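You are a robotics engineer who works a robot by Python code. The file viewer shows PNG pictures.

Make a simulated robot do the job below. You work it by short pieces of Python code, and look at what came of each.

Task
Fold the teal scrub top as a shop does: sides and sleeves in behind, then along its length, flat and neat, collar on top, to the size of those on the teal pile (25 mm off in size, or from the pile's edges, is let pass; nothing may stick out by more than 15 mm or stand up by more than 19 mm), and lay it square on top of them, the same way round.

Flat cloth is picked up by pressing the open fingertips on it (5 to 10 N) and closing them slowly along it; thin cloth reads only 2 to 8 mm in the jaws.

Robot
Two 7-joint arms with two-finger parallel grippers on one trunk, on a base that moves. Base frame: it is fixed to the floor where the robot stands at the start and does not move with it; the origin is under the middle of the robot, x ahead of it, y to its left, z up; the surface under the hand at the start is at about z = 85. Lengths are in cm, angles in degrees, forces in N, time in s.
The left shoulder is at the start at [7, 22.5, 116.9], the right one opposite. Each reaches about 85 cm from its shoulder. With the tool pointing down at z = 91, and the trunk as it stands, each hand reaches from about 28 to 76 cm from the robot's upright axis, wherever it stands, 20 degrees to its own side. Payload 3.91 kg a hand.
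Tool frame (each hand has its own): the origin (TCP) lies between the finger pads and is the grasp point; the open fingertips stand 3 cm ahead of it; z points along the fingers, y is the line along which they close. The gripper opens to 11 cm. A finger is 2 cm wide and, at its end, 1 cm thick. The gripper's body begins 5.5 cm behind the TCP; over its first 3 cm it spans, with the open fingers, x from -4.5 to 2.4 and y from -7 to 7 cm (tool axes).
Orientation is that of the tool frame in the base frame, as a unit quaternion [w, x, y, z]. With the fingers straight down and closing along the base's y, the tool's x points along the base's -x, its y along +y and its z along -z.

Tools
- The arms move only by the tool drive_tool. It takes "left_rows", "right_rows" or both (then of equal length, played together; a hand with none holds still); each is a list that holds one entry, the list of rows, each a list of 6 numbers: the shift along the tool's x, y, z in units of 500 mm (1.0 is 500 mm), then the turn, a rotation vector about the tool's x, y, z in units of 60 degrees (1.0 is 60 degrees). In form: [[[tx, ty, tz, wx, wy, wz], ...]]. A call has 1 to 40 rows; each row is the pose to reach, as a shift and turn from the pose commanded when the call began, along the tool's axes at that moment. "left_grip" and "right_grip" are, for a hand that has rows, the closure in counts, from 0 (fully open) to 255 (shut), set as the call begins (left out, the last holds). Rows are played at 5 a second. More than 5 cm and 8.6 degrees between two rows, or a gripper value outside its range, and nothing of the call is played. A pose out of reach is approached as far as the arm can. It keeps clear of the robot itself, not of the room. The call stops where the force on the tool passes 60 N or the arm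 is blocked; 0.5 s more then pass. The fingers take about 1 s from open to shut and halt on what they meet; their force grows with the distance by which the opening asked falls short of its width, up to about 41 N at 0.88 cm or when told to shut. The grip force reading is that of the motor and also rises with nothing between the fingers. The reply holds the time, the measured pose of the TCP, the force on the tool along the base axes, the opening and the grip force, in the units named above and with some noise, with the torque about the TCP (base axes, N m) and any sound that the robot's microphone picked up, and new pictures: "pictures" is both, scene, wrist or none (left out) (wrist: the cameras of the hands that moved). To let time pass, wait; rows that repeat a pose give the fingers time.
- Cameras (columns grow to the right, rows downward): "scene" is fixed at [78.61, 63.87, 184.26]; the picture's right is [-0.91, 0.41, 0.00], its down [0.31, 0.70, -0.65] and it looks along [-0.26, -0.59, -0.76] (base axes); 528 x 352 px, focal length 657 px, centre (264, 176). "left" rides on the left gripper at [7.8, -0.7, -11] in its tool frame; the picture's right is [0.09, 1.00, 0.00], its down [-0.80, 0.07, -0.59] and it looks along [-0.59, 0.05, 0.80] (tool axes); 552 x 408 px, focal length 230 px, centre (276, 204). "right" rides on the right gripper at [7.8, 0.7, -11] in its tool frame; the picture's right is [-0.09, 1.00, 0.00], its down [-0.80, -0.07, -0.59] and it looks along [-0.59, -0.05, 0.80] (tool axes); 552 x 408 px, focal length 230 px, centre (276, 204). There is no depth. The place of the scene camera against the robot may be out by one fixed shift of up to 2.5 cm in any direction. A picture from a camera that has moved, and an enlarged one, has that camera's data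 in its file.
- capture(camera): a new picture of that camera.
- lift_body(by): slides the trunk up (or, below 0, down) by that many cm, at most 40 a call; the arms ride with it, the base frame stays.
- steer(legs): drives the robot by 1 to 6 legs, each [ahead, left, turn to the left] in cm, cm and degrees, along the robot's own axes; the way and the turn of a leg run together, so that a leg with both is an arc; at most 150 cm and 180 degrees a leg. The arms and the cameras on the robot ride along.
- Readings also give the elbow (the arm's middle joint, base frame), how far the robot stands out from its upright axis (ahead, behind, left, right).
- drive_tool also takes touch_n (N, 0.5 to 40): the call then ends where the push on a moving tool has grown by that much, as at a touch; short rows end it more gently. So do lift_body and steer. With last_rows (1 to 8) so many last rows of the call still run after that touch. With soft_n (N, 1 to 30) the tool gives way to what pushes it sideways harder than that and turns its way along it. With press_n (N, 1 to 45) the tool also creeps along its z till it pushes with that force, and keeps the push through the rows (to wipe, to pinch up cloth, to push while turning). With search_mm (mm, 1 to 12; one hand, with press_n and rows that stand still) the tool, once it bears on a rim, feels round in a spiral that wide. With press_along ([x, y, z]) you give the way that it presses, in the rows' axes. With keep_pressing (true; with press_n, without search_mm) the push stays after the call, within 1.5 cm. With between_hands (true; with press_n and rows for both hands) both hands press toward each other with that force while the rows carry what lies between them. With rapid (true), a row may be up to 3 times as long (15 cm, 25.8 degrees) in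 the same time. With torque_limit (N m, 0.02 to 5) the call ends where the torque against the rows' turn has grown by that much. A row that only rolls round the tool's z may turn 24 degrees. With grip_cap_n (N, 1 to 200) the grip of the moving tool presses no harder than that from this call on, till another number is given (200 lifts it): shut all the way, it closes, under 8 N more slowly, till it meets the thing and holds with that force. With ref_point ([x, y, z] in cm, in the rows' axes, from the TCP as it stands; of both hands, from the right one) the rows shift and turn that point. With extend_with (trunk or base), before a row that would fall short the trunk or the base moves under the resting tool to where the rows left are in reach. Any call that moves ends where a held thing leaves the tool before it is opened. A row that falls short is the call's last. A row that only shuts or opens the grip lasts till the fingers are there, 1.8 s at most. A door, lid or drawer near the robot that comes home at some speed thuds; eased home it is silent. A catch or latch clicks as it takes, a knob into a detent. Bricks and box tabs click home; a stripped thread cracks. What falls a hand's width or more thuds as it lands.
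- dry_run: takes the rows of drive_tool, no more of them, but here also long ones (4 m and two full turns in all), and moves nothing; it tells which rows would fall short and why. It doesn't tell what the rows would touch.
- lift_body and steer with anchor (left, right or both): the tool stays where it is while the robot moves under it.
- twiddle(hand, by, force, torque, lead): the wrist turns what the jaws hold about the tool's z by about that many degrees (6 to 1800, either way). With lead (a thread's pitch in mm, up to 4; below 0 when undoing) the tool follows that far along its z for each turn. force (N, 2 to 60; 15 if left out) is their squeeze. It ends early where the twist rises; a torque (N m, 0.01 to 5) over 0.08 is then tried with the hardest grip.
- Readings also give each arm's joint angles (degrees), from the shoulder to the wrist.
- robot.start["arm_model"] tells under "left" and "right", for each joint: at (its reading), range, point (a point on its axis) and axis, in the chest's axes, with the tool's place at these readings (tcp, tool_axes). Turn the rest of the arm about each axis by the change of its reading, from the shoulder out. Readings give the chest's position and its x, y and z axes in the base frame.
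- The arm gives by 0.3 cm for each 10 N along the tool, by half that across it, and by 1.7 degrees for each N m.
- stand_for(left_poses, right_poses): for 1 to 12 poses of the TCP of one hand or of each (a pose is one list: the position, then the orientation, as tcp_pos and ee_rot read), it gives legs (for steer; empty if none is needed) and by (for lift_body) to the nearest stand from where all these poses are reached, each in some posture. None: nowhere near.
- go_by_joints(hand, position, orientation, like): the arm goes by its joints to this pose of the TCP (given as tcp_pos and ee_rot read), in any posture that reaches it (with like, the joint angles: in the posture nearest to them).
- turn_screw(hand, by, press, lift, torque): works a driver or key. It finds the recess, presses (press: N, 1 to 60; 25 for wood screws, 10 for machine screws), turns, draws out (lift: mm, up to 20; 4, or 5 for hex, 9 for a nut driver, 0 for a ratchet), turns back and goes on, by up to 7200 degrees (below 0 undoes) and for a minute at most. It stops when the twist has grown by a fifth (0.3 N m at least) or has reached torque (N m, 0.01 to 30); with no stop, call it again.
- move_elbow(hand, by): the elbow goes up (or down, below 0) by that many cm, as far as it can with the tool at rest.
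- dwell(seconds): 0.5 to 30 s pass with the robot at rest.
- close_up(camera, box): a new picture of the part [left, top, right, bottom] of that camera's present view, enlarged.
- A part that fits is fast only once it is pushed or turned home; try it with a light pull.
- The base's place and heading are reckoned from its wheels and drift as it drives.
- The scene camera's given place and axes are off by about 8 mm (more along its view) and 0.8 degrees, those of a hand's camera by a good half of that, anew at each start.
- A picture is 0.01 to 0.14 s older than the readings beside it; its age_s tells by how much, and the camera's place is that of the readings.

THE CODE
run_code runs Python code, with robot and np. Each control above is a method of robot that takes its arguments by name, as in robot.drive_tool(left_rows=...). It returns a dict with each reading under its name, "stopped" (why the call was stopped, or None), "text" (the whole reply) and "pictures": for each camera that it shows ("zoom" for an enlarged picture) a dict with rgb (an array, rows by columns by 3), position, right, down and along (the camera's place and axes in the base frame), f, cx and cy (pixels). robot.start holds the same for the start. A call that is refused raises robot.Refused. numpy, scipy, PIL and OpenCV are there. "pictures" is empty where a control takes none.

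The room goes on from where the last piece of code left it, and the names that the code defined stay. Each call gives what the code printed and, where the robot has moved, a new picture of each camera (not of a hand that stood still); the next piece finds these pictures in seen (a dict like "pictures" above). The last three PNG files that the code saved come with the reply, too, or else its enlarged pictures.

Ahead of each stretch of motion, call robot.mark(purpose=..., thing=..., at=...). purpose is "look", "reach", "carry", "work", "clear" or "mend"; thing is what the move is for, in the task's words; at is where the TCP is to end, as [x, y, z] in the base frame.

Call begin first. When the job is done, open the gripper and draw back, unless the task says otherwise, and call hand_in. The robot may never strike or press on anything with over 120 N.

Request:
begin()

```text
The code runs in /workdir/runs/start0.
t: 0.0
left_tcp_pos: [44.64, 25.07, 116.07]
left_ee_rot: [-0.001, 0.0, 1.0, 0.0]
left_wrist_force: [0.0, 0.0, 0.0]
left_torque: [0.0, 0.0, 0.0]
left_finger_gap: 11.0
left_finger_force: 0.0
left_joint angles: [-20.0, 146.3, 40.2, 101.0, -83.0, 51.4, 134.9]
left_elbow: [17.2, 38.1, 140.5]
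right_tcp_pos: [40.88, -17.34, 110.35]
right_ee_rot: [-0.001, 0.003, 1.0, 0.0]
right_wrist_force: [0.0, 0.0, 0.0]
right_torque: [0.0, 0.0, 0.0]
right_finger_gap: 11.0
right_finger_force: 0.0
right_joint angles: [152.3, 36.4, -126.4, 116.0, -75.2, 44.8, 159.7]
right_elbow: [19.7, -39.0, 138.5]
trunk travel left (down, up): [-66.4, 27.6]
robot x, y, heading: [-0.2, -0.03, 0.0]
stands out: [50.0, 26.0, 46.0, 47.0]
chest position: [0.4, 0.02, 116.85]
chest axes: [[1.0, 0.0, -0.0034], [0.0, 1.0, -0.0002], [0.0034, 0.0002, 1.0]]
at 0 s; pictures: scene, right, left
```

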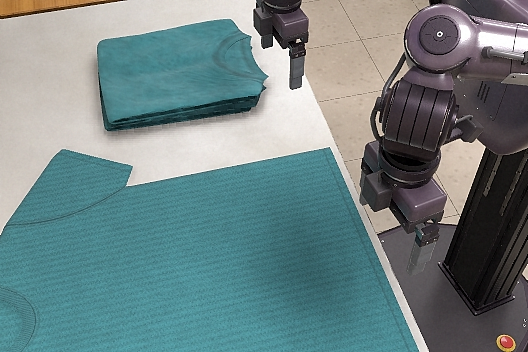

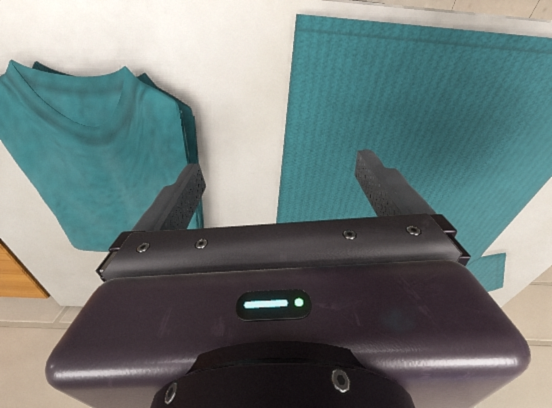

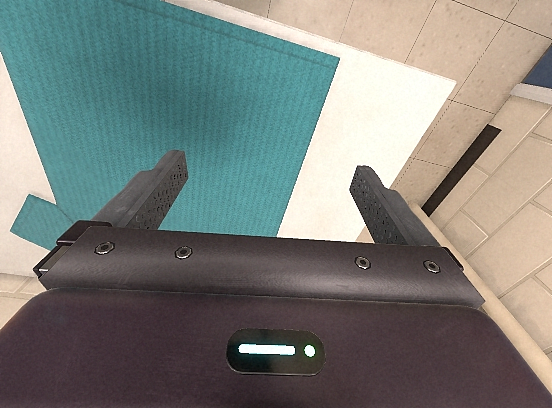

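```python
import numpy as np, cv2
from PIL import Image
print(robot.start.keys())
for k,v in robot.start['pictures'].items():
    print(k,{a:(b if a!='rgb' else b.shape) for a,b in v.items()})
print(robot.start['arm_model'])
S=robot.start['pictures']
for k in S:
    Image.fromarray(S[k]['rgb']).resize((S[k]['rgb'].shape[1]*3,S[k]['rgb'].shape[0]*3),Image.LANCZOS).save(f'{k}0.png')
```

```text
dict_keys(['stopped', 'text', 't', 'left_tcp_pos', 'left_ee_rot', 'left_wrist_force', 'left_torque', 'left_finger_gap', 'left_finger_force', 'left_joint angles', 'left_elbow', 'right_tcp_pos', 'right_ee_rot', 'right_wrist_force', 'right_torque', 'right_finger_gap', 'right_finger_force', 'right_joint angles', 'right_elbow', 'trunk travel left (down, up)', 'robot x, y, heading', 'stands out', 'chest position', 'chest axes', 'pictures', 'arm_model'])
scene {'position': array([ 78.61,  63.87, 184.26]), 'right': array([-0.9143,  0.4051,  0.    ]), 'down': array([ 0.3087,  0.6967, -0.6475]), 'along': array([-0.2623, -0.592 , -0.762 ]), 'f': 656.8, 'cx': 264.0, 'cy': 176.0, 'age_s': 0.063, 'rgb': (352, 528, 3)}
right {'position': array([ 33.09, -16.57, 121.4 ]), 'right': array([ 9.340e-02,  9.956e-01, -1.000e-04]), 'down': array([ 0.8027, -0.0753,  0.5917]), 'along': array([ 0.5891, -0.0555, -0.8061]), 'f': 230.5, 'cx': 276.0, 'cy': 204.0, 'age_s': 0.027, 'rgb': (408, 552, 3)}
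left {'position': array([ 36.96,  24.39, 127.06]), 'right': array([-8.730e-02,  9.961e-01, -3.000e-04]), 'down': array([0.8024, 0.0705, 0.5927]), 'along': array([ 0.5905,  0.0515, -0.8054]), 'f': 230.5, 'cx': 276.0, 'cy': 204.0, 'age_s': 0.04, 'rgb': (408, 552, 3)}
{'left': {'at': [-19.99, 146.34, 40.22, 100.95, -82.97, 51.39, 134.91], 'range': [[-66.0, 170.0], [-23.0, 147.0], [-147.0, 147.0], [2.0, 144.0], [-84.0, 84.0], [-115.0, 115.0], [-172.0, 172.0]], 'point': [[6.6, 15.48, 0.04], [6.6, 22.48, 0.05], [9.14, 27.47, 7.1], [16.73, 38.03, 23.7], [39.58, 20.87, 23.21], [43.74, 25.02, 18.55], [43.77, 25.02, 13.05]], 'axis': [[0.0, -1.0, -0.0002], [0.9409, 0.0001, -0.3386], [-0.2818, -0.5541, -0.7833], [0.4642, 0.6357, -0.6167], [-0.4363, -0.4418, -0.7839], [-0.7082, 0.706, -0.0038], [-0.0055, -0.0002, 1.0]], 'slides': [False, False, False, False, False, False, False], 'tcp': [43.84, 25.03, -0.45], 'tool_axes': [[-1.0, 0.0001, -0.0055], [0.0001, 1.0, 0.0002], [0.0055, 0.0002, -1.0]]}, 'right': {'at': [152.34, 36.41, -126.45, 115.98, -75.21, 44.8, 159.69], 'range': [[-66.0, 170.0], [-23.0, 147.0], [-147.0, 147.0], [2.0, 144.0], [-84.0, 84.0], [-115.0, 115.0], [-172.0, 172.0]], 'point': [[6.6, -15.52, 0.04], [6.6, -22.52, 0.04], [9.94, -27.86, 6.46], [19.23, -39.03, 21.76], [35.06, -15.54, 18.1], [40.04, -17.39, 12.8], [40.06, -17.39, 7.3]], 'axis': [[0.0, -1.0, -0.0002], [0.8873, 0.0001, -0.4612], [0.3712, -0.5936, 0.714], [-0.5512, 0.478, 0.6839], [0.661, -0.25, 0.7075], [0.3516, 0.9362, 0.0024], [0.0046, 0.0008, -1.0]], 'slides': [False, False, False, False, False, False, False], 'tcp': [40.12, -17.37, -6.2], 'tool_axes': [[-1.0, 0.0048, -0.0046], [0.0048, 1.0, 0.0008], [0.0046, 0.0008, -1.0]]}}
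at 0 s; pictures: scene0.png, right0.png, left0.png
```

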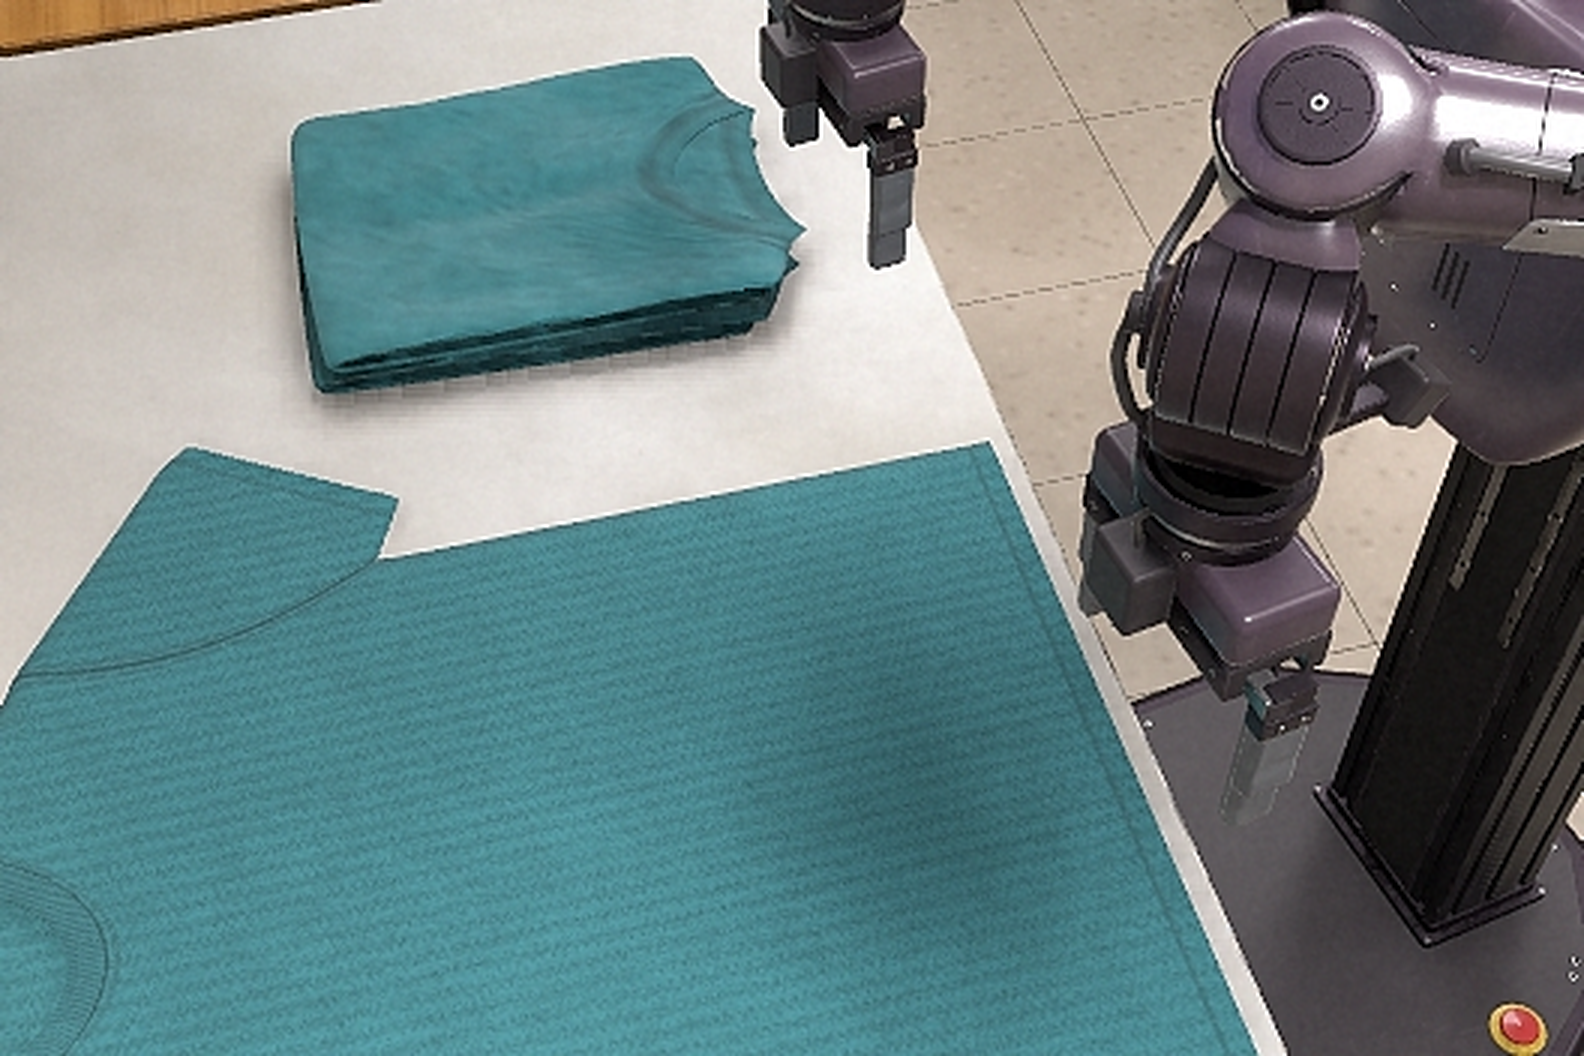

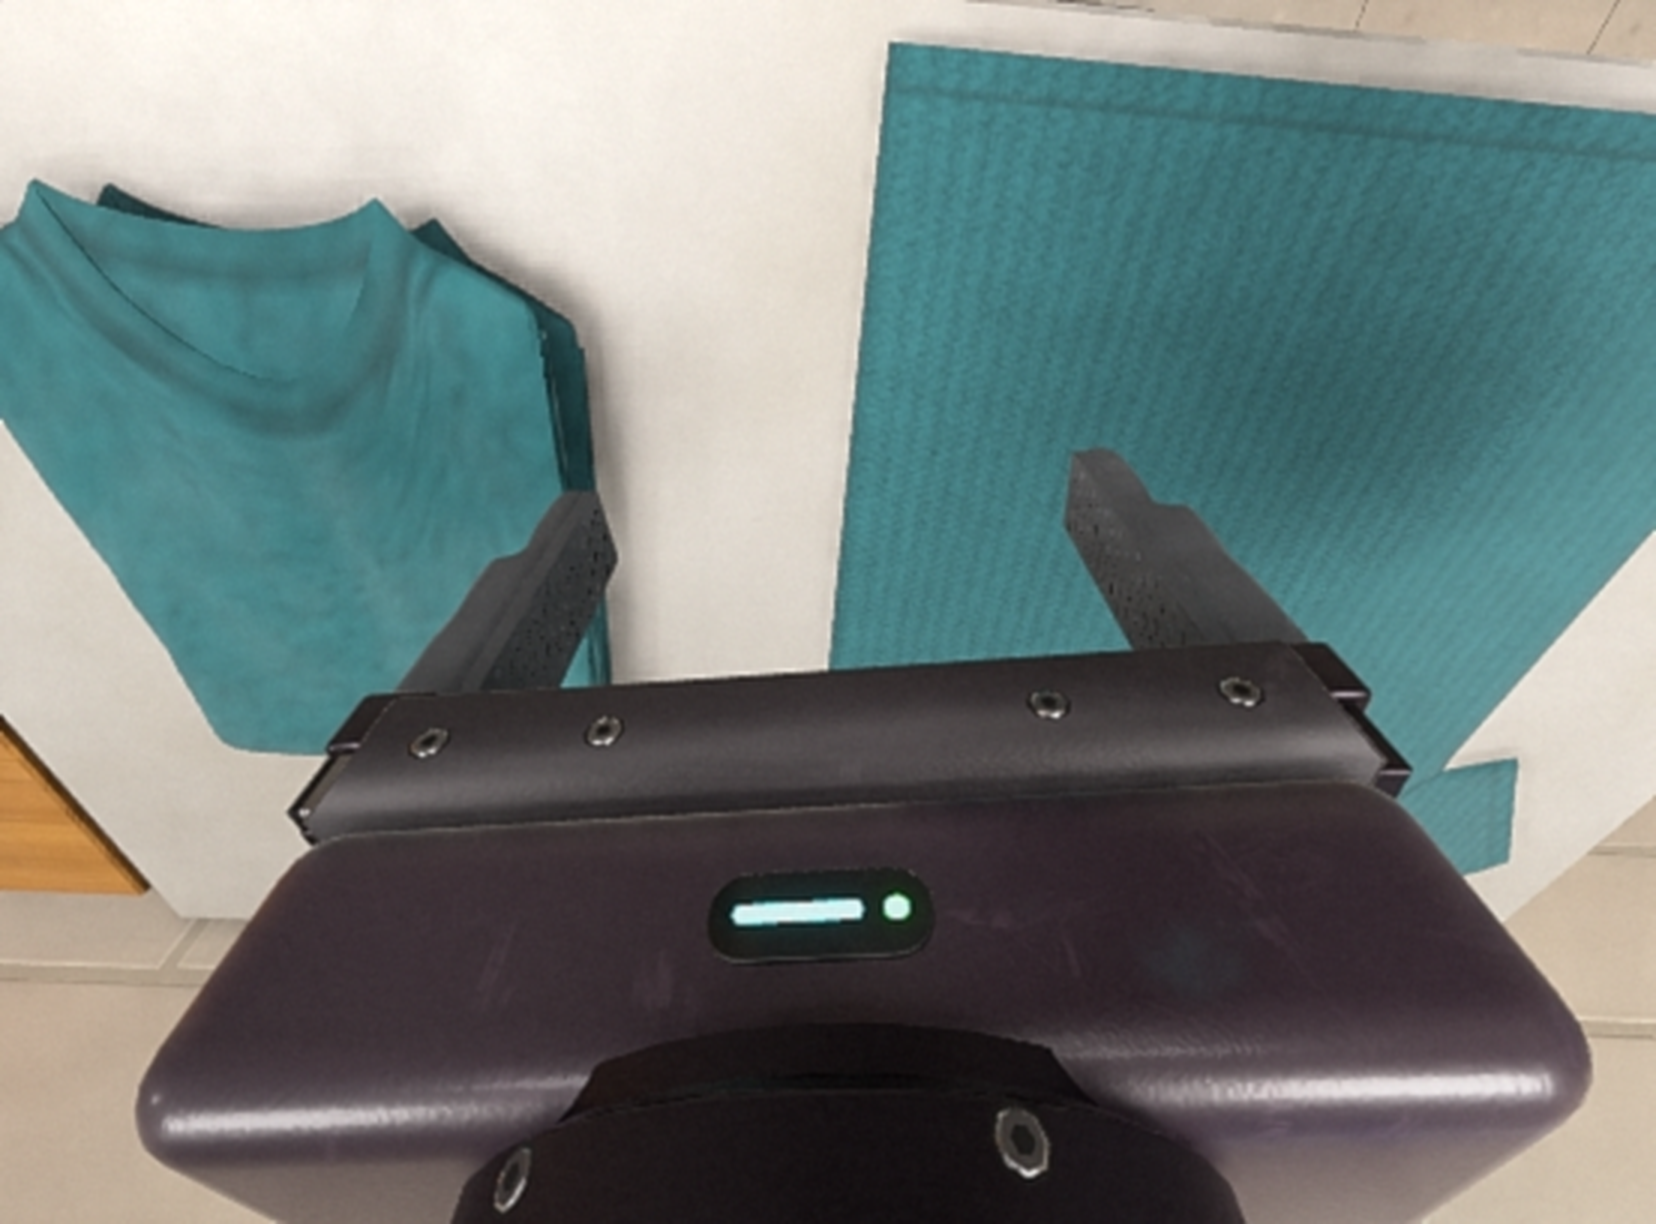

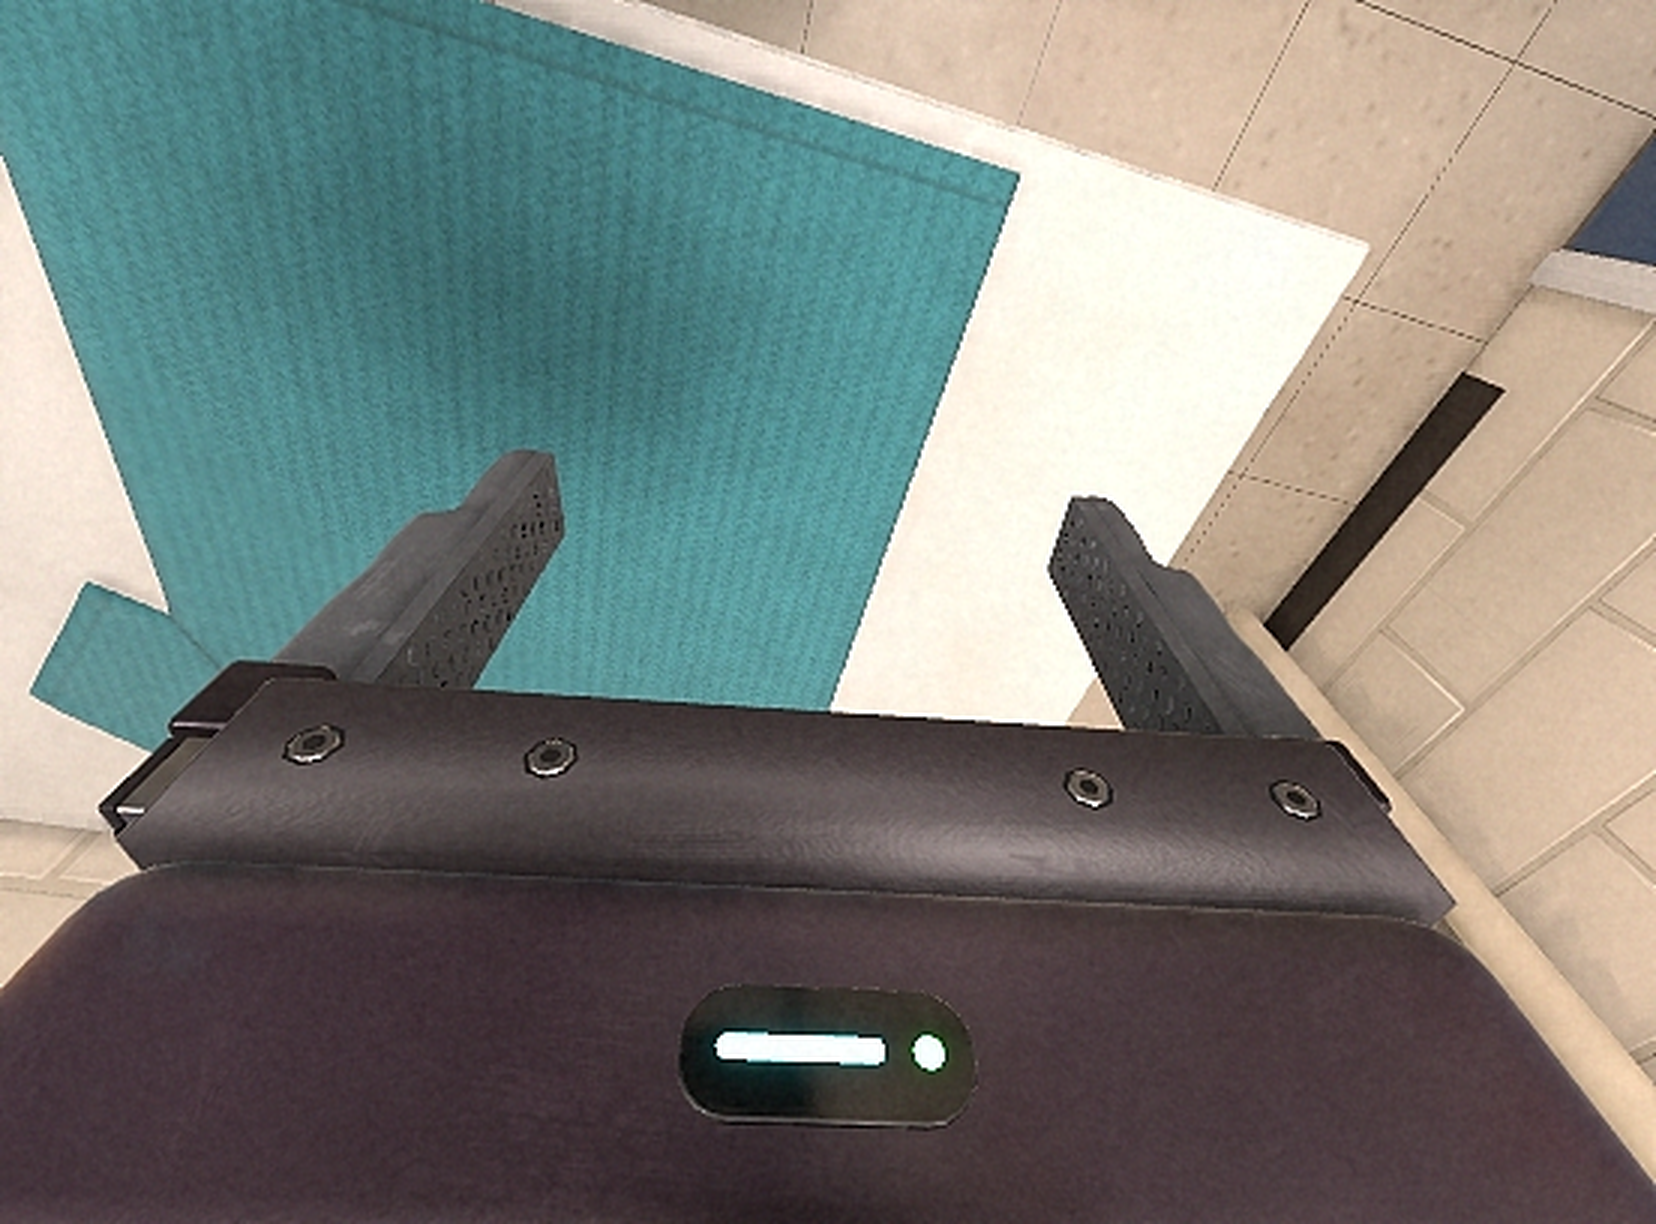

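```python
def ray(c,u,v):
    d=c['along']+c['right']*(u-c['cx'])/c['f']+c['down']*(v-c['cy'])/c['f']
    return d
def bp(c,u,v,z=85):
    d=ray(c,u,v); t=(z-c['position'][2])/d[2]
    return c['position']+t*d
def proj(c,P):
    P=np.asarray(P,float)-c['position']
    w=P@c['along']
    return np.stack([c['cx']+c['f']*(P@c['right'])/w, c['cy']+c['f']*(P@c['down'])/w],-1)
def ortho(c,z=85,xr=(20,125),yr=(-75,65),s=8,grid=True):
    # picture: up = +x, left = +y
    xs=np.arange(xr[1],xr[0],-1/s); ys=np.arange(yr[1],yr[0],-1/s)
    X,Y=np.meshgrid(xs,ys,indexing='ij')
    P=np.stack([X,Y,np.full_like(X,z)],-1)
    uv=proj(c,P).astype(np.float32)
    w=(P-c['position'])@c['along']
    im=cv2.remap(np.ascontiguousarray(c['rgb']),uv[...,0]-0.5,uv[...,1]-0.5,cv2.INTER_CUBIC)
    im[w<=0]=0
    if grid:
        ov=im.copy()
        for x in range(int(np.ceil(xr[0]/10))*10,int(xr[1])+1,10):
            r=int(round((xr[1]-x)*s)); cv2.line(ov,(0,r),(im.shape[1],r),(255,255,0),1); cv2.putText(im,str(x),(2,r-2),0,0.5,(255,0,0),1);cv2.putText(ov,str(x),(2,r-2),0,0.5,(255,0,0),1)
        for y in range(int(np.ceil(yr[0]/10))*10,int(yr[1])+1,10):
            r=int(round((yr[1]-y)*s)); cv2.line(ov,(r,0),(r,im.shape[0]),(255,255,0),1); cv2.putText(im,str(y),(r+2,14),0,0.5,(255,0,0),1);cv2.putText(ov,str(y),(r+2,14),0,0.5,(255,0,0),1)
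        im=cv2.addWeighted(im,0.6,ov,0.4,0)
    return im
for k in S: Image.fromarray(ortho(S[k])).save(f'o_{k}.png')
```

```text
at 0 s; pictures: o_scene.png, o_right.png, o_left.png
```

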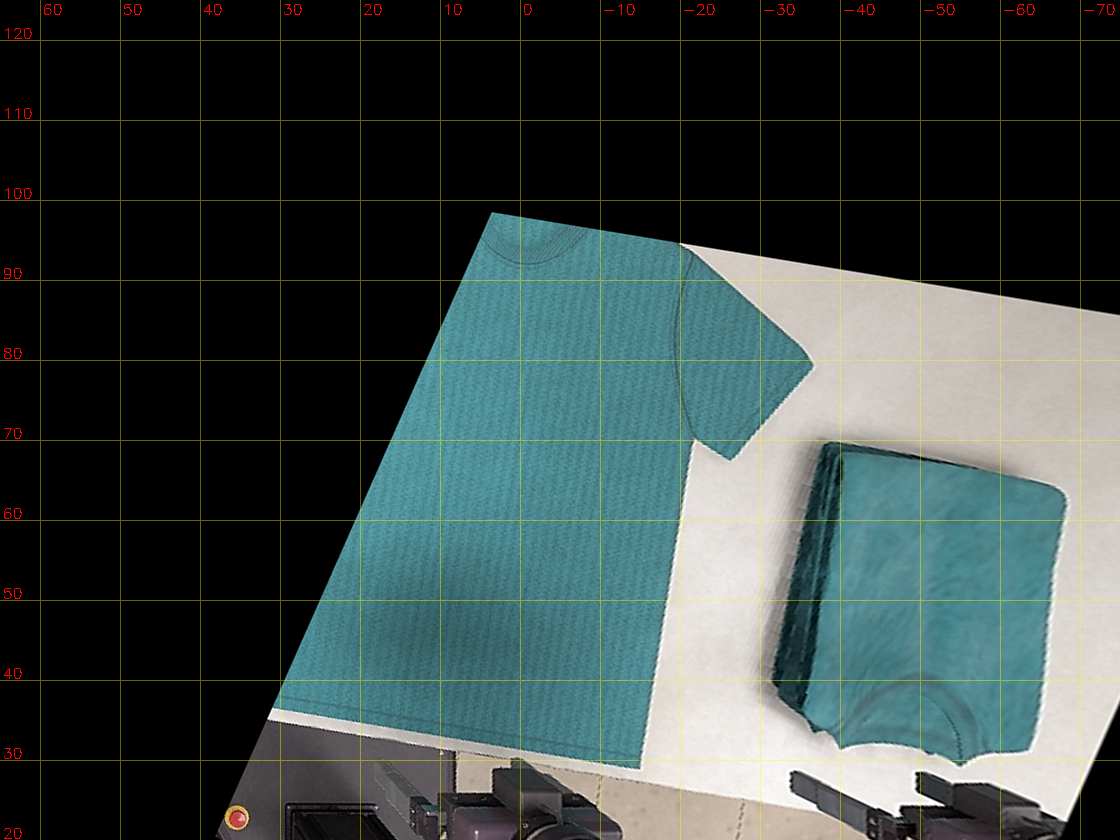

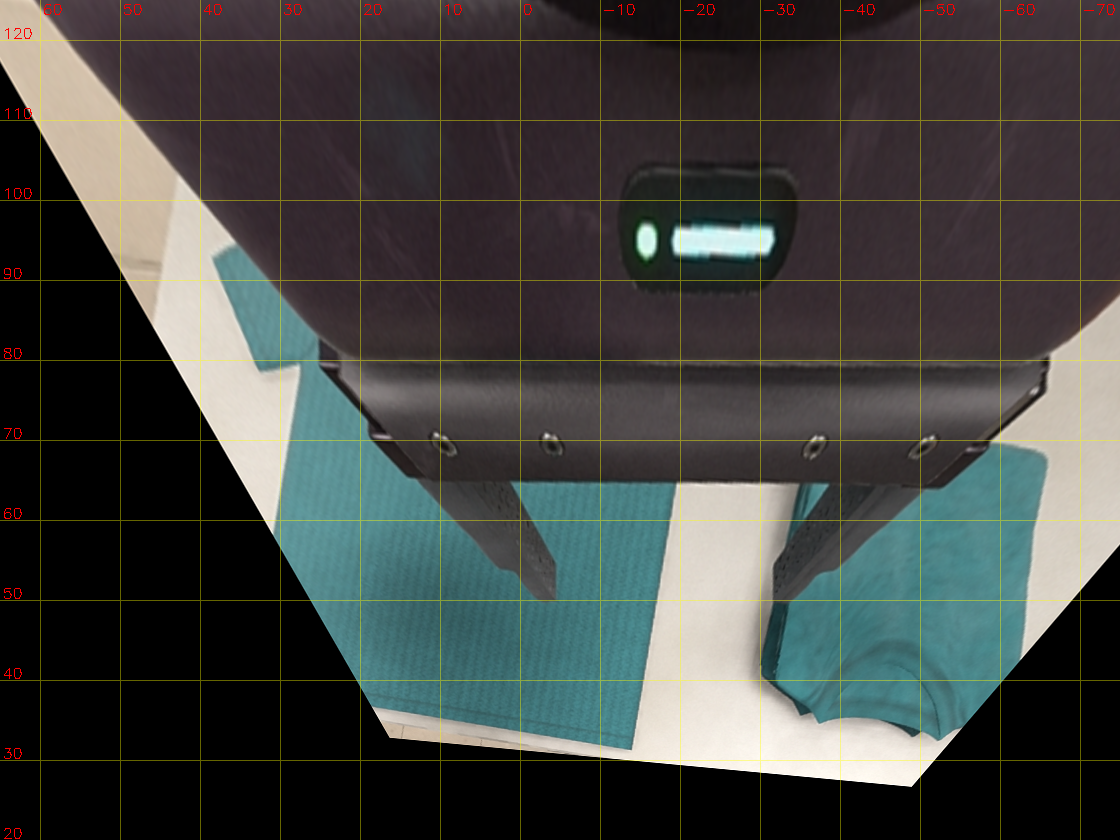

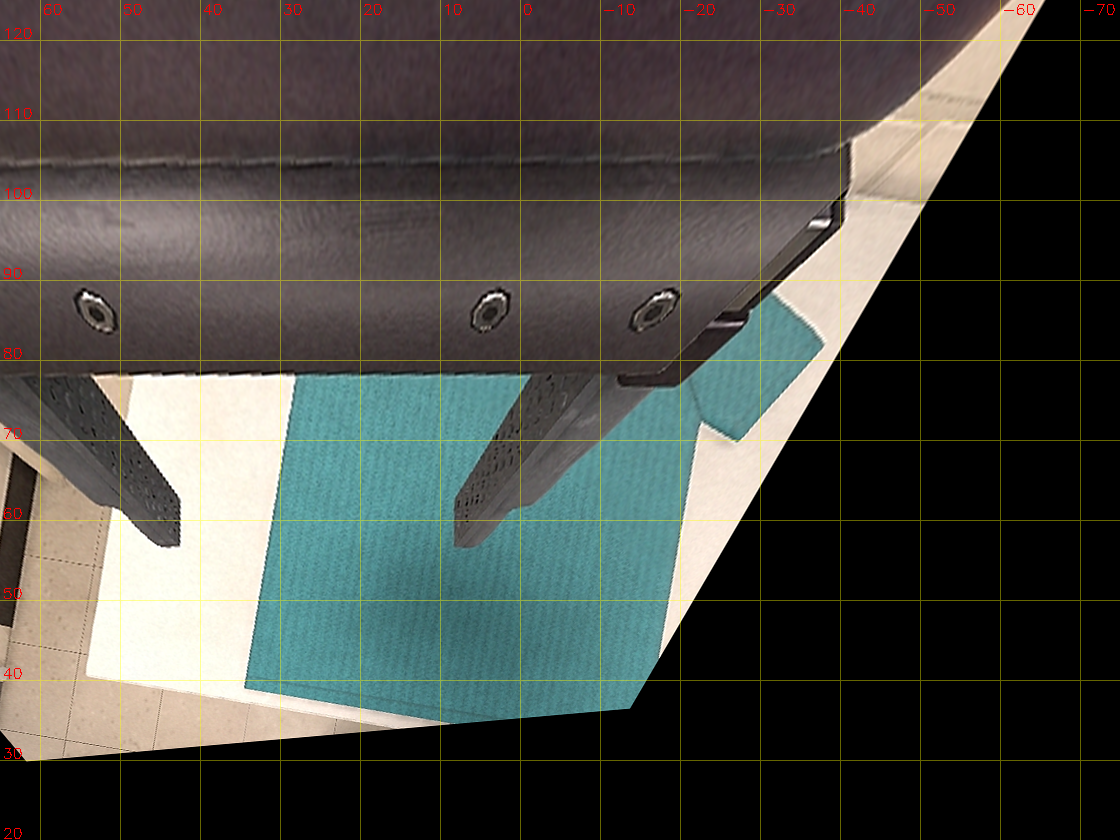

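```python
a=robot.close_up(camera='scene',box=[0,260,138,352])
b=robot.close_up(camera='scene',box=[85,5,285,138])
c=robot.close_up(camera='scene',box=[0,135,165,245])
print(a['text'])
Z={'collar':a['pictures']['zoom'],'pile':b['pictures']['zoom'],'sleeve':c['pictures']['zoom']}
print({k:(v['rgb'].shape,v['f'],v['cx'],v['cy']) for k,v in Z.items()})
```

```text
3.83 times; it has an f, cx and cy of its own
{'collar': ((352, 528, 3), 2513.1, 1010.1, -321.4), 'pile': ((352, 528, 3), 1734.1, 472.6, 451.9), 'sleeve': ((352, 528, 3), 2101.9, 844.8, 131.2)}
at 0 s; pictures: 002_zoom.png, 003_zoom.png, 004_zoom.png
```

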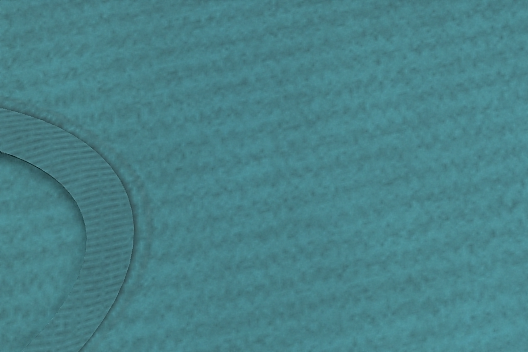

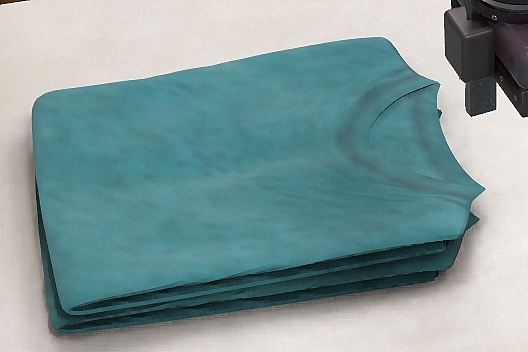

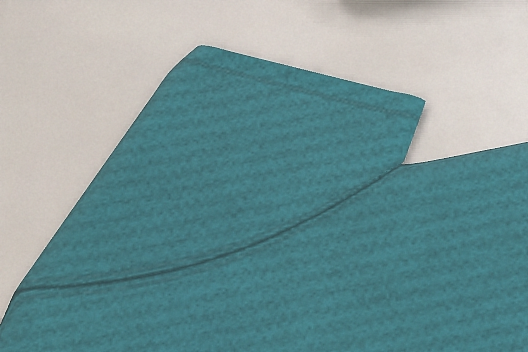

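```python
a=robot.close_up(camera='scene',box=[0,280,88,352])['pictures']['zoom']
b=robot.close_up(camera='scene',box=[280,130,368,189])['pictures']['zoom']
c=robot.close_up(camera='scene',box=[50,140,138,199])['pictures']['zoom']
for n,v in zip('abc',(a,b,c)):
    im=v['rgb']; Image.fromarray(im).resize((im.shape[1]*2,im.shape[0]*2),Image.LANCZOS).save(f'z{n}.png')
```

```text
at 0 s; pictures: za.png, zb.png, zc.png
```

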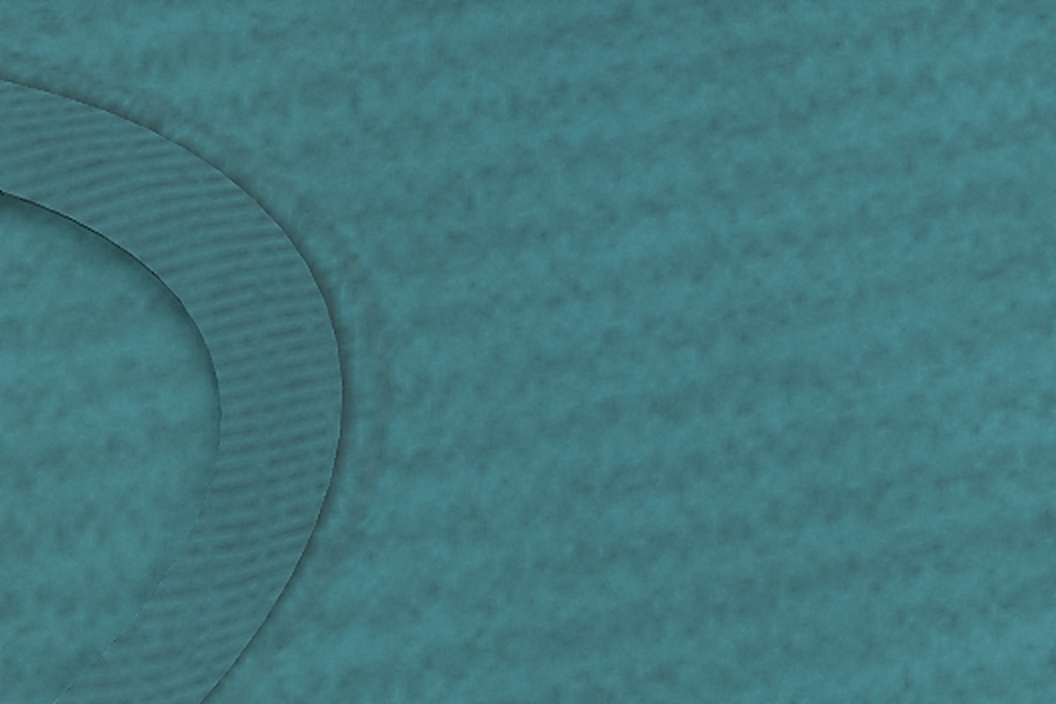

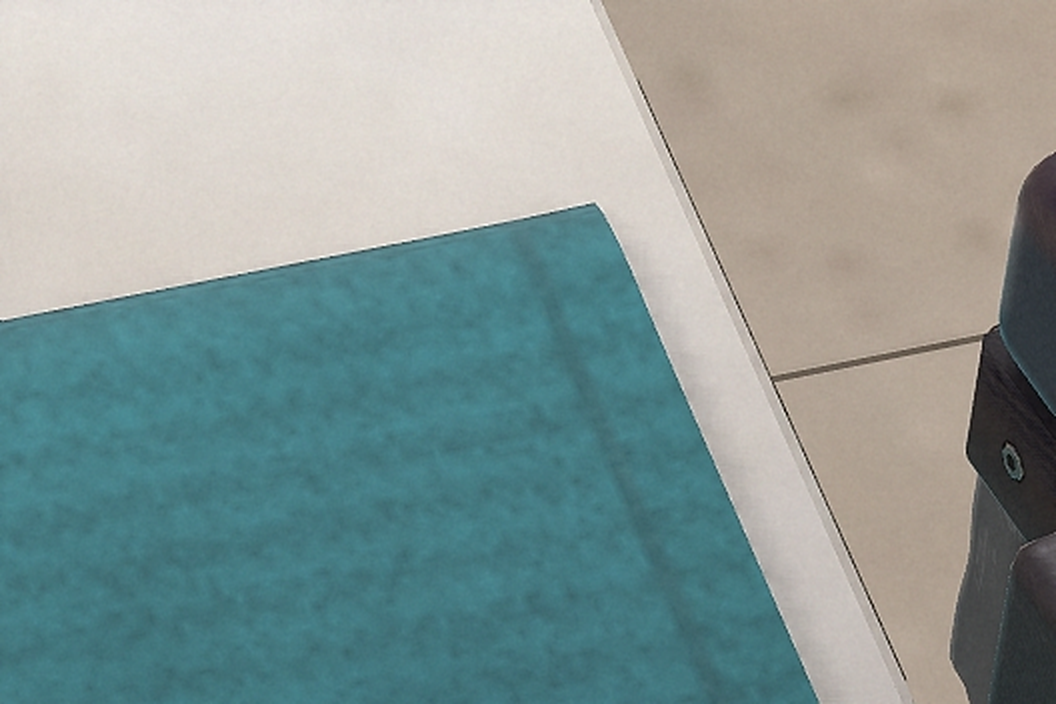

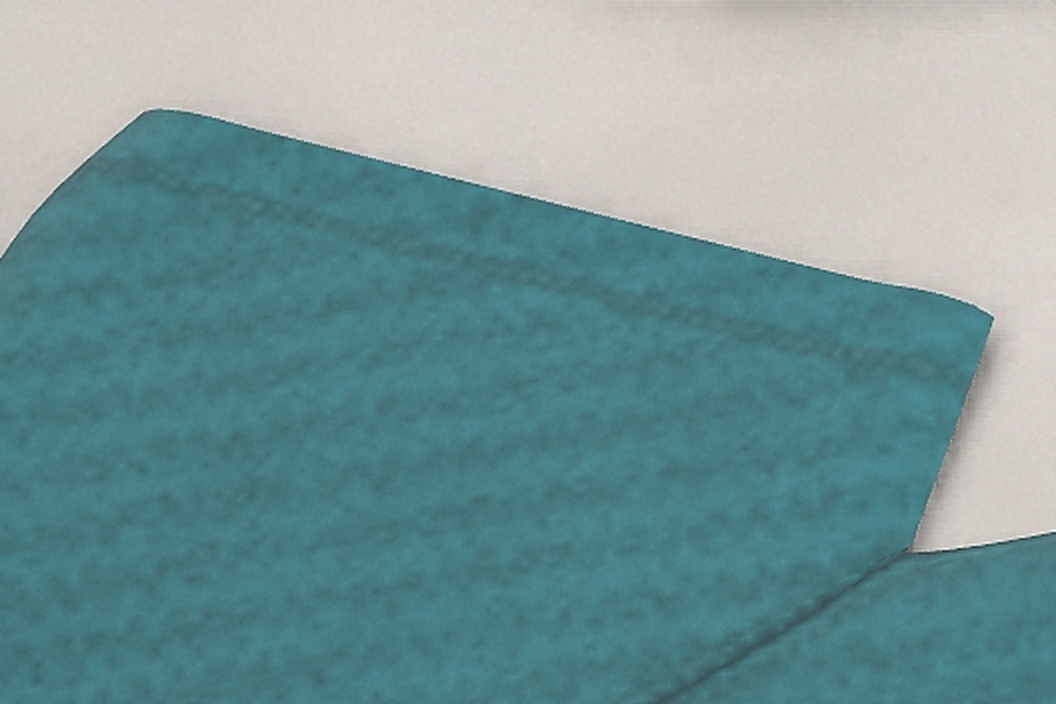

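```python
import time
sc,rc,lc=S['scene'],S['right'],S['left']
def P(c,pts,z=85,k=3):
    for n,(u,v) in pts.items(): print(n,np.round(bp(c,u/k,v/k,z),1))
print('scene');P(sc,{'hemR':(989,441),'armpitR':(381,559),'cuffRlow':(398,497),'cuffRtop':(187,447),'shoulderR':(18,677),'collar':(107,960),'edge1':(917,228),'edge2':(1287,1054),'pileFL':(322,392),'wood1':(0,57),'wood2':(380,2)})
print('right');P(rc,{'hemR':(890,42),'cuffLlow':(1517,758),'cuffLtop':(1509,861),'armpitL':(1447,769),'tblfarR':(180,917),'tblfarL':(1505,918),'wood':(147,890),'edge':(1655,64),'edge2':(970,2)})
print('left');P(lc,{'hemL':(1019,176),'tblNL':(1368,244),'tblL':(1068,722),'armpitR':(169,613),'cuffRlow':(88,582),'cuffRtop':(31,692),'tblfar':(0,820),'tblfar2':(100,830)})
print('floor');P(lc,{'wall1':(1535,283),'wall2':(1465,372),'wall3':(1265,625),'blue':(1655,115)},z=0)
print('base');P(sc,{'b1':(1135,700),'b2':(1290,672),'col':(1428,940),'col2':(1318,790),'col3':(1545,890)},z=25)
P(sc,{'b1':(1135,700),'b2':(1290,672),'col':(1428,940),'col2':(1318,790),'col3':(1545,890)},z=35)
q=[0,0,1,0]
for x in (80,90,95,100):
    r=robot.stand_for(left_poses=[[x,13,88]+q],right_poses=[[x-4,-13,88]+q]); print(x,r['text'])
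```

```text
scene
hemR [ 28.9 -14.9  85. ]
armpitR [ 70.  -21.7  85. ]
cuffRlow [ 67.5 -26.4  85. ]
cuffRtop [ 79.4 -36.7  85. ]
shoulderR [ 93.3 -21.6  85. ]
collar [92.1  0.2 85. ]
edge1 [ 23.7 -36.7  85. ]
edge2 [35.1 31.6 85. ]
pileFL [ 69.5 -38.1  85. ]
wood1 [ 83.7 -86.7  85. ]
wood2 [ 52.7 -81.5  85. ]
right
hemR [ 31.3 -13.9  85. ]
cuffLlow [78.6 32.6 85. ]
cuffLtop [92.6 38.5 85. ]
armpitL [79.4 27.8 85. ]
tblfarR [ 90.2 -84.8  85. ]
tblfarL [102.3  42.7  85. ]
wood [ 85.6 -84.9  85. ]
edge [34.9 17.5 85. ]
edge2 [ 30.4 -10.7  85. ]
left
hemL [39.1 34.5 85. ]
tblNL [40.5 54.1 85. ]
tblL [77.6 48.5 85. ]
armpitR [ 72.3 -22.6  85. ]
cuffRlow [ 69.8 -27.1  85. ]
cuffRtop [ 81.7 -37.8  85. ]
tblfar [ 99.8 -50.8  85. ]
tblfar2 [100.6 -41.9  85. ]
floor
wall1 [ 50.9 145.5   0. ]
wall2 [ 66.1 143.1   0. ]
wall3 [125.  133.5   0. ]
blue [ 27.6 147.4   0. ]
base
b1 [  1.8 -25.8  25. ]
b2 [-14.  -22.5  25. ]
col [-8.9  7.9 25. ]
col2 [-8.8 -9.6 25. ]
col3 [-21.7   8.   25. ]
b1 [  6.7 -20.1  35. ]
b2 [ -8.2 -17.   35. ]
col [-3.4 11.4 35. ]
col2 [-3.3 -5.  35. ]
col3 [-15.4  11.5  35. ]
80 legs: [[22.5, 0.0, 0.0]]
by: 0.0
90 legs: [[30.0, -7.5, 0.0]]
by: -10.0
95 legs: [[30.0, 0.0, 0.0]]
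by: -10.0
100 legs: None
by: None
at 0 s; pictures: scene
```

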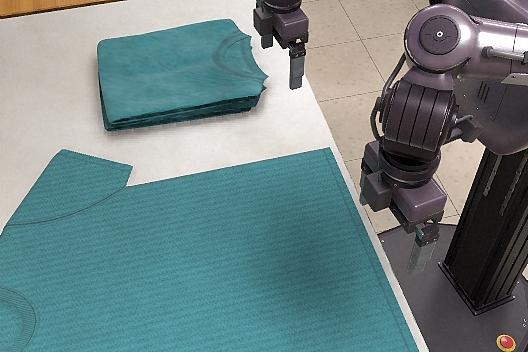

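```python
from scipy.spatial.transform import Rotation as Rot
from scipy.optimize import least_squares
AM=robot.start['arm_model']
def rodr(a,t):
    K=np.array([[0,-a[2],a[1]],[a[2],0,-a[0]],[-a[1],a[0],0]])
    return np.eye(3)+np.sin(t)*K+(1-np.cos(t))*K@K
ARM={}
for h in AM:
    m=AM[h]; ax=np.array(m['axis']); ax/=np.linalg.norm(ax,axis=1)[:,None]
    ARM[h]=dict(at=np.array(m['at']),lo=np.array(m['range'])[:,0],hi=np.array(m['range'])[:,1],pt=np.array(m['point']),ax=ax,tcp=np.array(m['tcp']),R=Rot.from_matrix(np.array(m['tool_axes']).T).as_matrix())
def fk(h,q,full=False):
    m=ARM[h]; R=np.eye(3); t=np.zeros(3); pts=[];axs=[]
    d=np.radians(q-m['at'])
    for i in range(7):
        p=R@m['pt'][i]+t; a=R@m['ax'][i]; pts.append(p); axs.append(a)
        Ri=rodr(a,d[i]); R=Ri@R; t=Ri@(t-p)+p
    p=R@m['tcp']+t; Rt=R@m['R']
    if full: return p,Rt,np.array(pts),np.array(axs)
    return p,Rt
def ik(h,p,R,q0,iters=80,marg=2.0,cen=0.02):
    m=ARM[h]; q=np.array(q0,float); lo=m['lo']+marg; hi=m['hi']-marg; mid=(lo+hi)/2; half=(hi-lo)/2
    for it in range(iters):
        pc,Rc,pts,axs=fk(h,q,True)
        ep=p-pc; er=Rot.from_matrix(R@Rc.T).as_rotvec()
        if it>3 and np.linalg.norm(ep)<0.05 and np.linalg.norm(er)<0.003: break
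        J=np.vstack([np.cross(axs,pc-pts).T,20*axs.T]); e=np.r_[ep,20*er]
        n=np.linalg.norm(e); e=e*min(1,8/max(n,1e-9))
        act=np.ones(7)
        for k in range(4):
            Ja=J*act; Ji=Ja.T@np.linalg.inv(Ja@Ja.T+1.0*np.eye(6))
            g=-cen*((q-mid)/half)**5*act*(it<iters//2)*5
            dq=np.degrees(Ji@e+(np.eye(7)-Ji@Ja)@g)
            bad=((q+dq>hi)&(dq>0)|(q+dq<lo)&(dq<0))&(act>0)
            if not bad.any(): break
            act[bad]=0
        q=np.clip(q+dq*act,np.minimum(lo,q),np.maximum(hi,q))
    pc,Rc=fk(h,q)
    return q,np.linalg.norm(p-pc),np.degrees(np.linalg.norm(Rot.from_matrix(R@Rc.T).as_rotvec()))
TH=np.radians(-9.5)
def Rz(a): return Rot.from_euler('z',a,degrees=True).as_matrix()
RT=Rz(-9.5)
def T2B(p): return RT@np.asarray(p,float)
def B2T(p): return RT.T@np.asarray(p,float)
DOWN=np.diag([-1.,1,-1])
def quat(R):
    x,y,z,w=Rot.from_matrix(R).as_quat(); return [float(w),float(x),float(y),float(z)]
def q2R(q): return Rot.from_quat([q[1],q[2],q[3],q[0]]).as_matrix()
def ori(yaw=0,lu=0,lv=0):
    # table frame; fingers lean toward +u by lu, toward +v by lv
    return Rot.from_euler('x',lv,degrees=True).as_matrix()@Rot.from_euler('y',-lu,degrees=True).as_matrix()@Rz(yaw)@DOWN
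print(ori(0,20,0)[:,2],ori(0,0,20)[:,2])
def pose(p,R): return [float(a) for a in T2B(p)]+quat(RT@R)
for h in ARM: print(h,fk(h,np.zeros(7),True)[2].round(1).tolist(),fk(h,np.zeros(7))[0].round(1))
for far,near in (('right','left'),('left','right')):
  for lu in (0,20):
    d={far+'_poses':[pose([100,3,88],ori(0,lu)),pose([100,29,88],ori(0,lu,-30))],near+'_poses':[pose([35,3,88],ori()),pose([35,29,88],ori(0,0,-30))]}
    print(far,lu,robot.stand_for(**d)['text'])
    d={far+'_poses':[pose([100,3,88],ori(0,lu))],near+'_poses':[pose([35,3,88],ori())]}
    print(far,lu,robot.stand_for(**d)['text'])
```

```text
[ 0.34202014  0.         -0.93969262] [ 0.          0.34202014 -0.93969262]
left [[6.6, 15.5, 0.0], [6.6, 22.5, 0.0], [6.6, 22.5, -9.0], [8.7, 22.5, -29.9], [6.8, 22.5, -58.5], [6.8, 22.5, -66.0], [6.8, 22.5, -71.5]] [  6.9  22.5 -85. ]
right [[6.6, -15.5, 0.0], [6.6, -22.5, 0.0], [6.6, -22.5, -9.0], [8.7, -22.5, -30.0], [6.8, -22.5, -58.5], [6.8, -22.5, -66.0], [6.8, -22.5, -71.5]] [  6.9 -22.5 -85. ]
right 0 legs: None
by: None
right 0 legs: [[22.5, -7.5, 0.0], [0.0, 0.0, 60.0]]
by: 20.0
right 20 legs: None
by: None
right 20 legs: [[22.5, -7.5, 0.0], [0.0, 0.0, 60.0]]
by: 20.0
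left 0 legs: None
by: None
left 0 legs: [[30.0, -15.0, 0.0], [0.0, 0.0, -30.0]]
by: 20.0
left 20 legs: None
by: None
left 20 legs: [[30.0, -15.0, 0.0], [0.0, 0.0, -30.0]]
by: 20.0
at 0 s; pictures: scene
```

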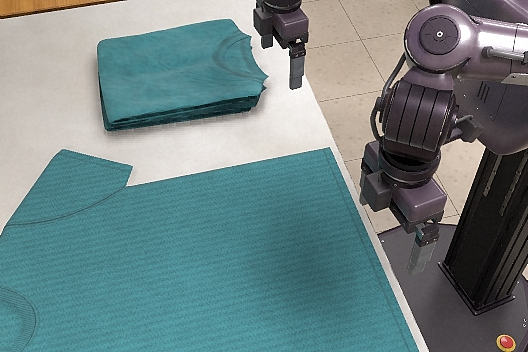

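```python
def zoom(cam,box,name=None,k=2):
    z=robot.close_up(camera=cam,box=box)['pictures']['zoom']
    if name:
        im=z['rgb']; Image.fromarray(im).resize((im.shape[1]*k,im.shape[0]*k),Image.LANCZOS).save(name+'.png')
    return z
zr=zoom('right',[0,40,220,203],'zr')
zs=zoom('scene',[200,10,320,120],'zs')
zs2=zoom('scene',[85,30,235,135],'zs2')
for z in (zr,zs,zs2): print(z['rgb'].shape,z['f'],z['cx'],z['cy'])
```

```text
(408, 552, 3) 577.1 690.8 410.5
(352, 528, 3) 2101.9 276.8 531.2
(352, 528, 3) 2202.0 612.6 489.4
at 0 s; pictures: zr.png, zs.png, zs2.png
```

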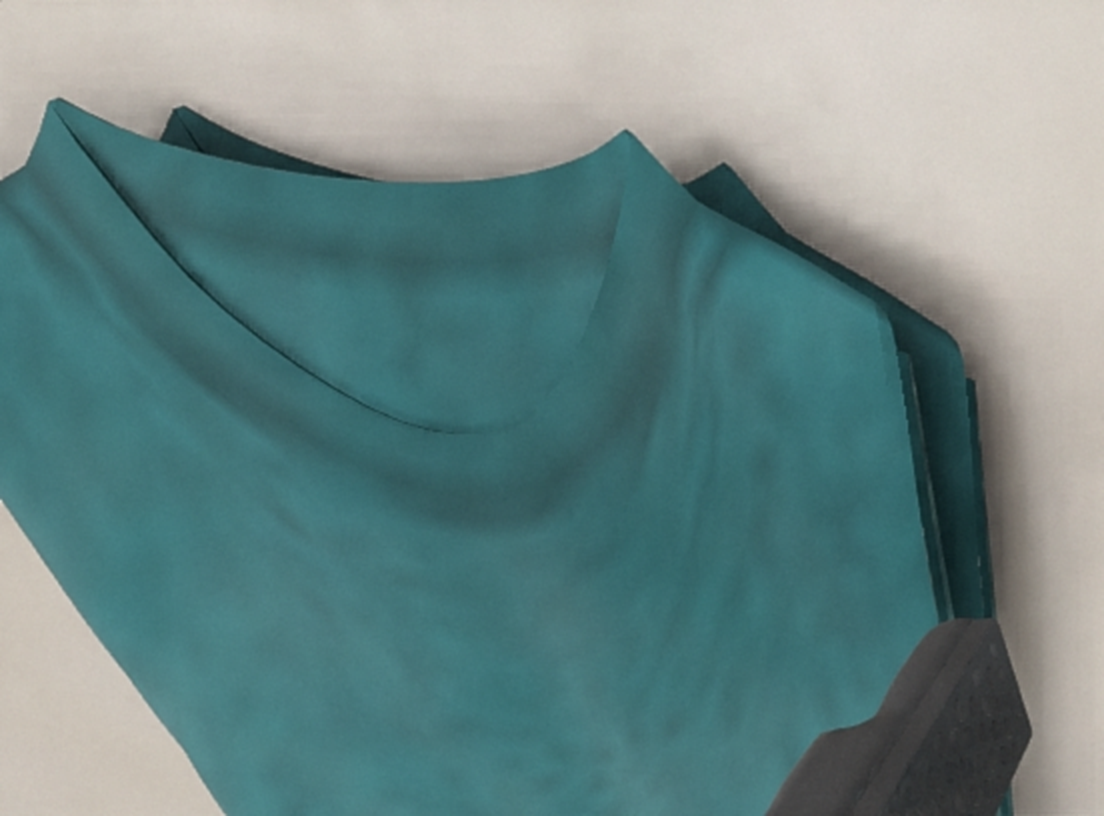

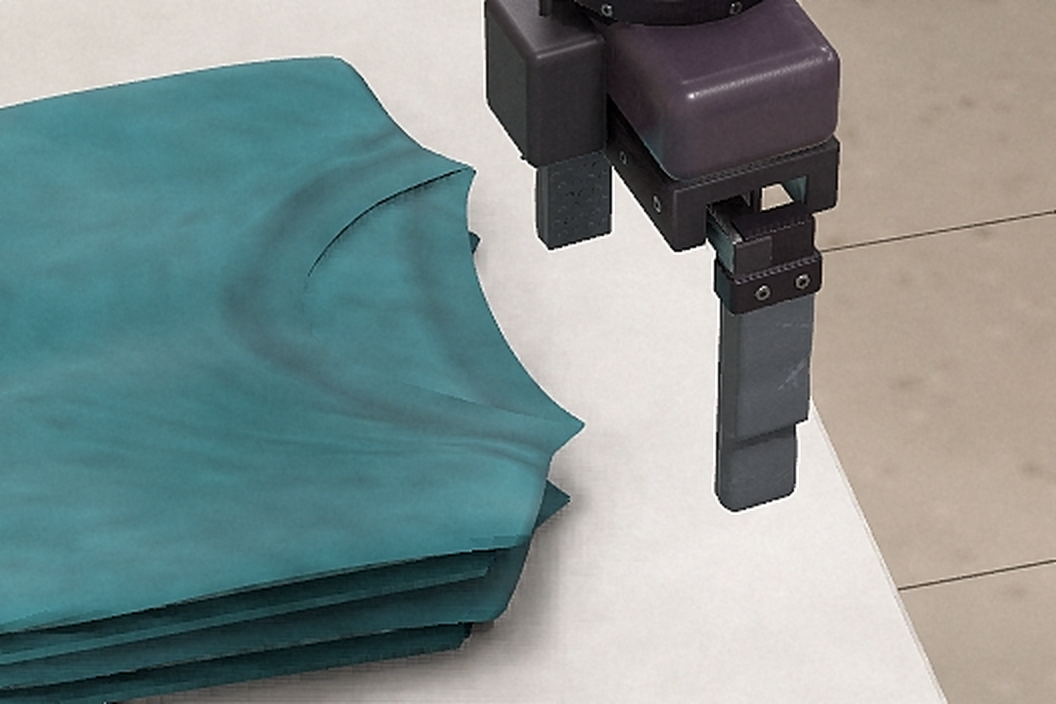

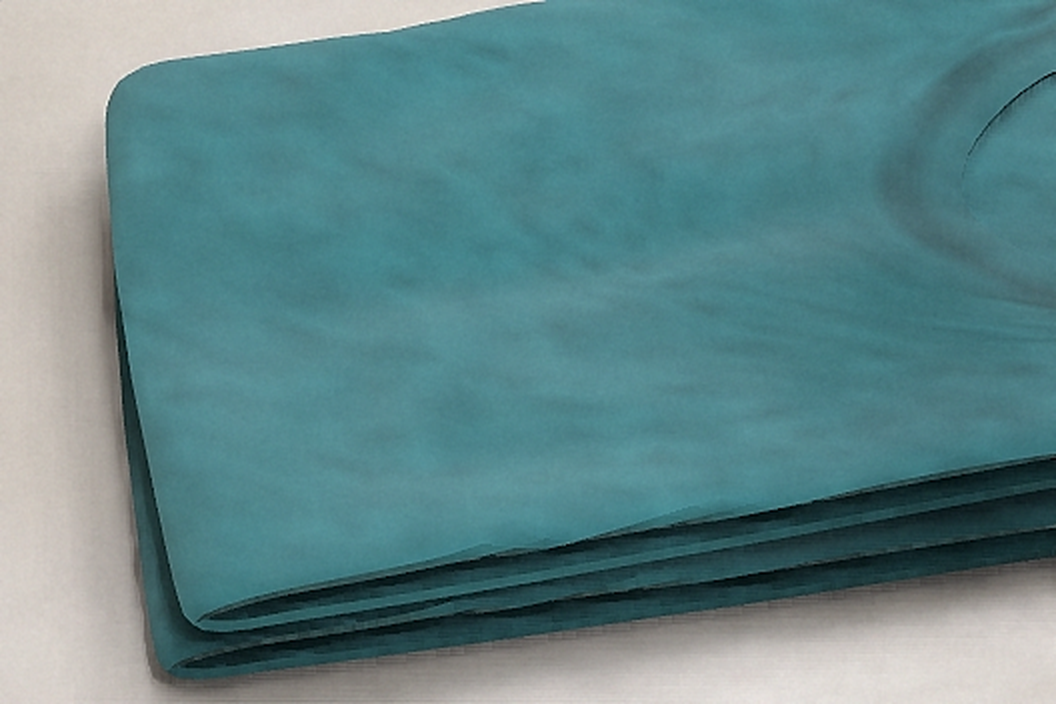

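```python
zb_,zc_,za_=b,c,a
zl1=zoom('left',[0,175,100,249],'zl1')
zr2=zoom('right',[452,240,552,314],'zr2')
zs3=zoom('scene',[370,200,470,290],'zs3')
```

```text
at 0 s; pictures: zl1.png, zr2.png, zs3.png
```

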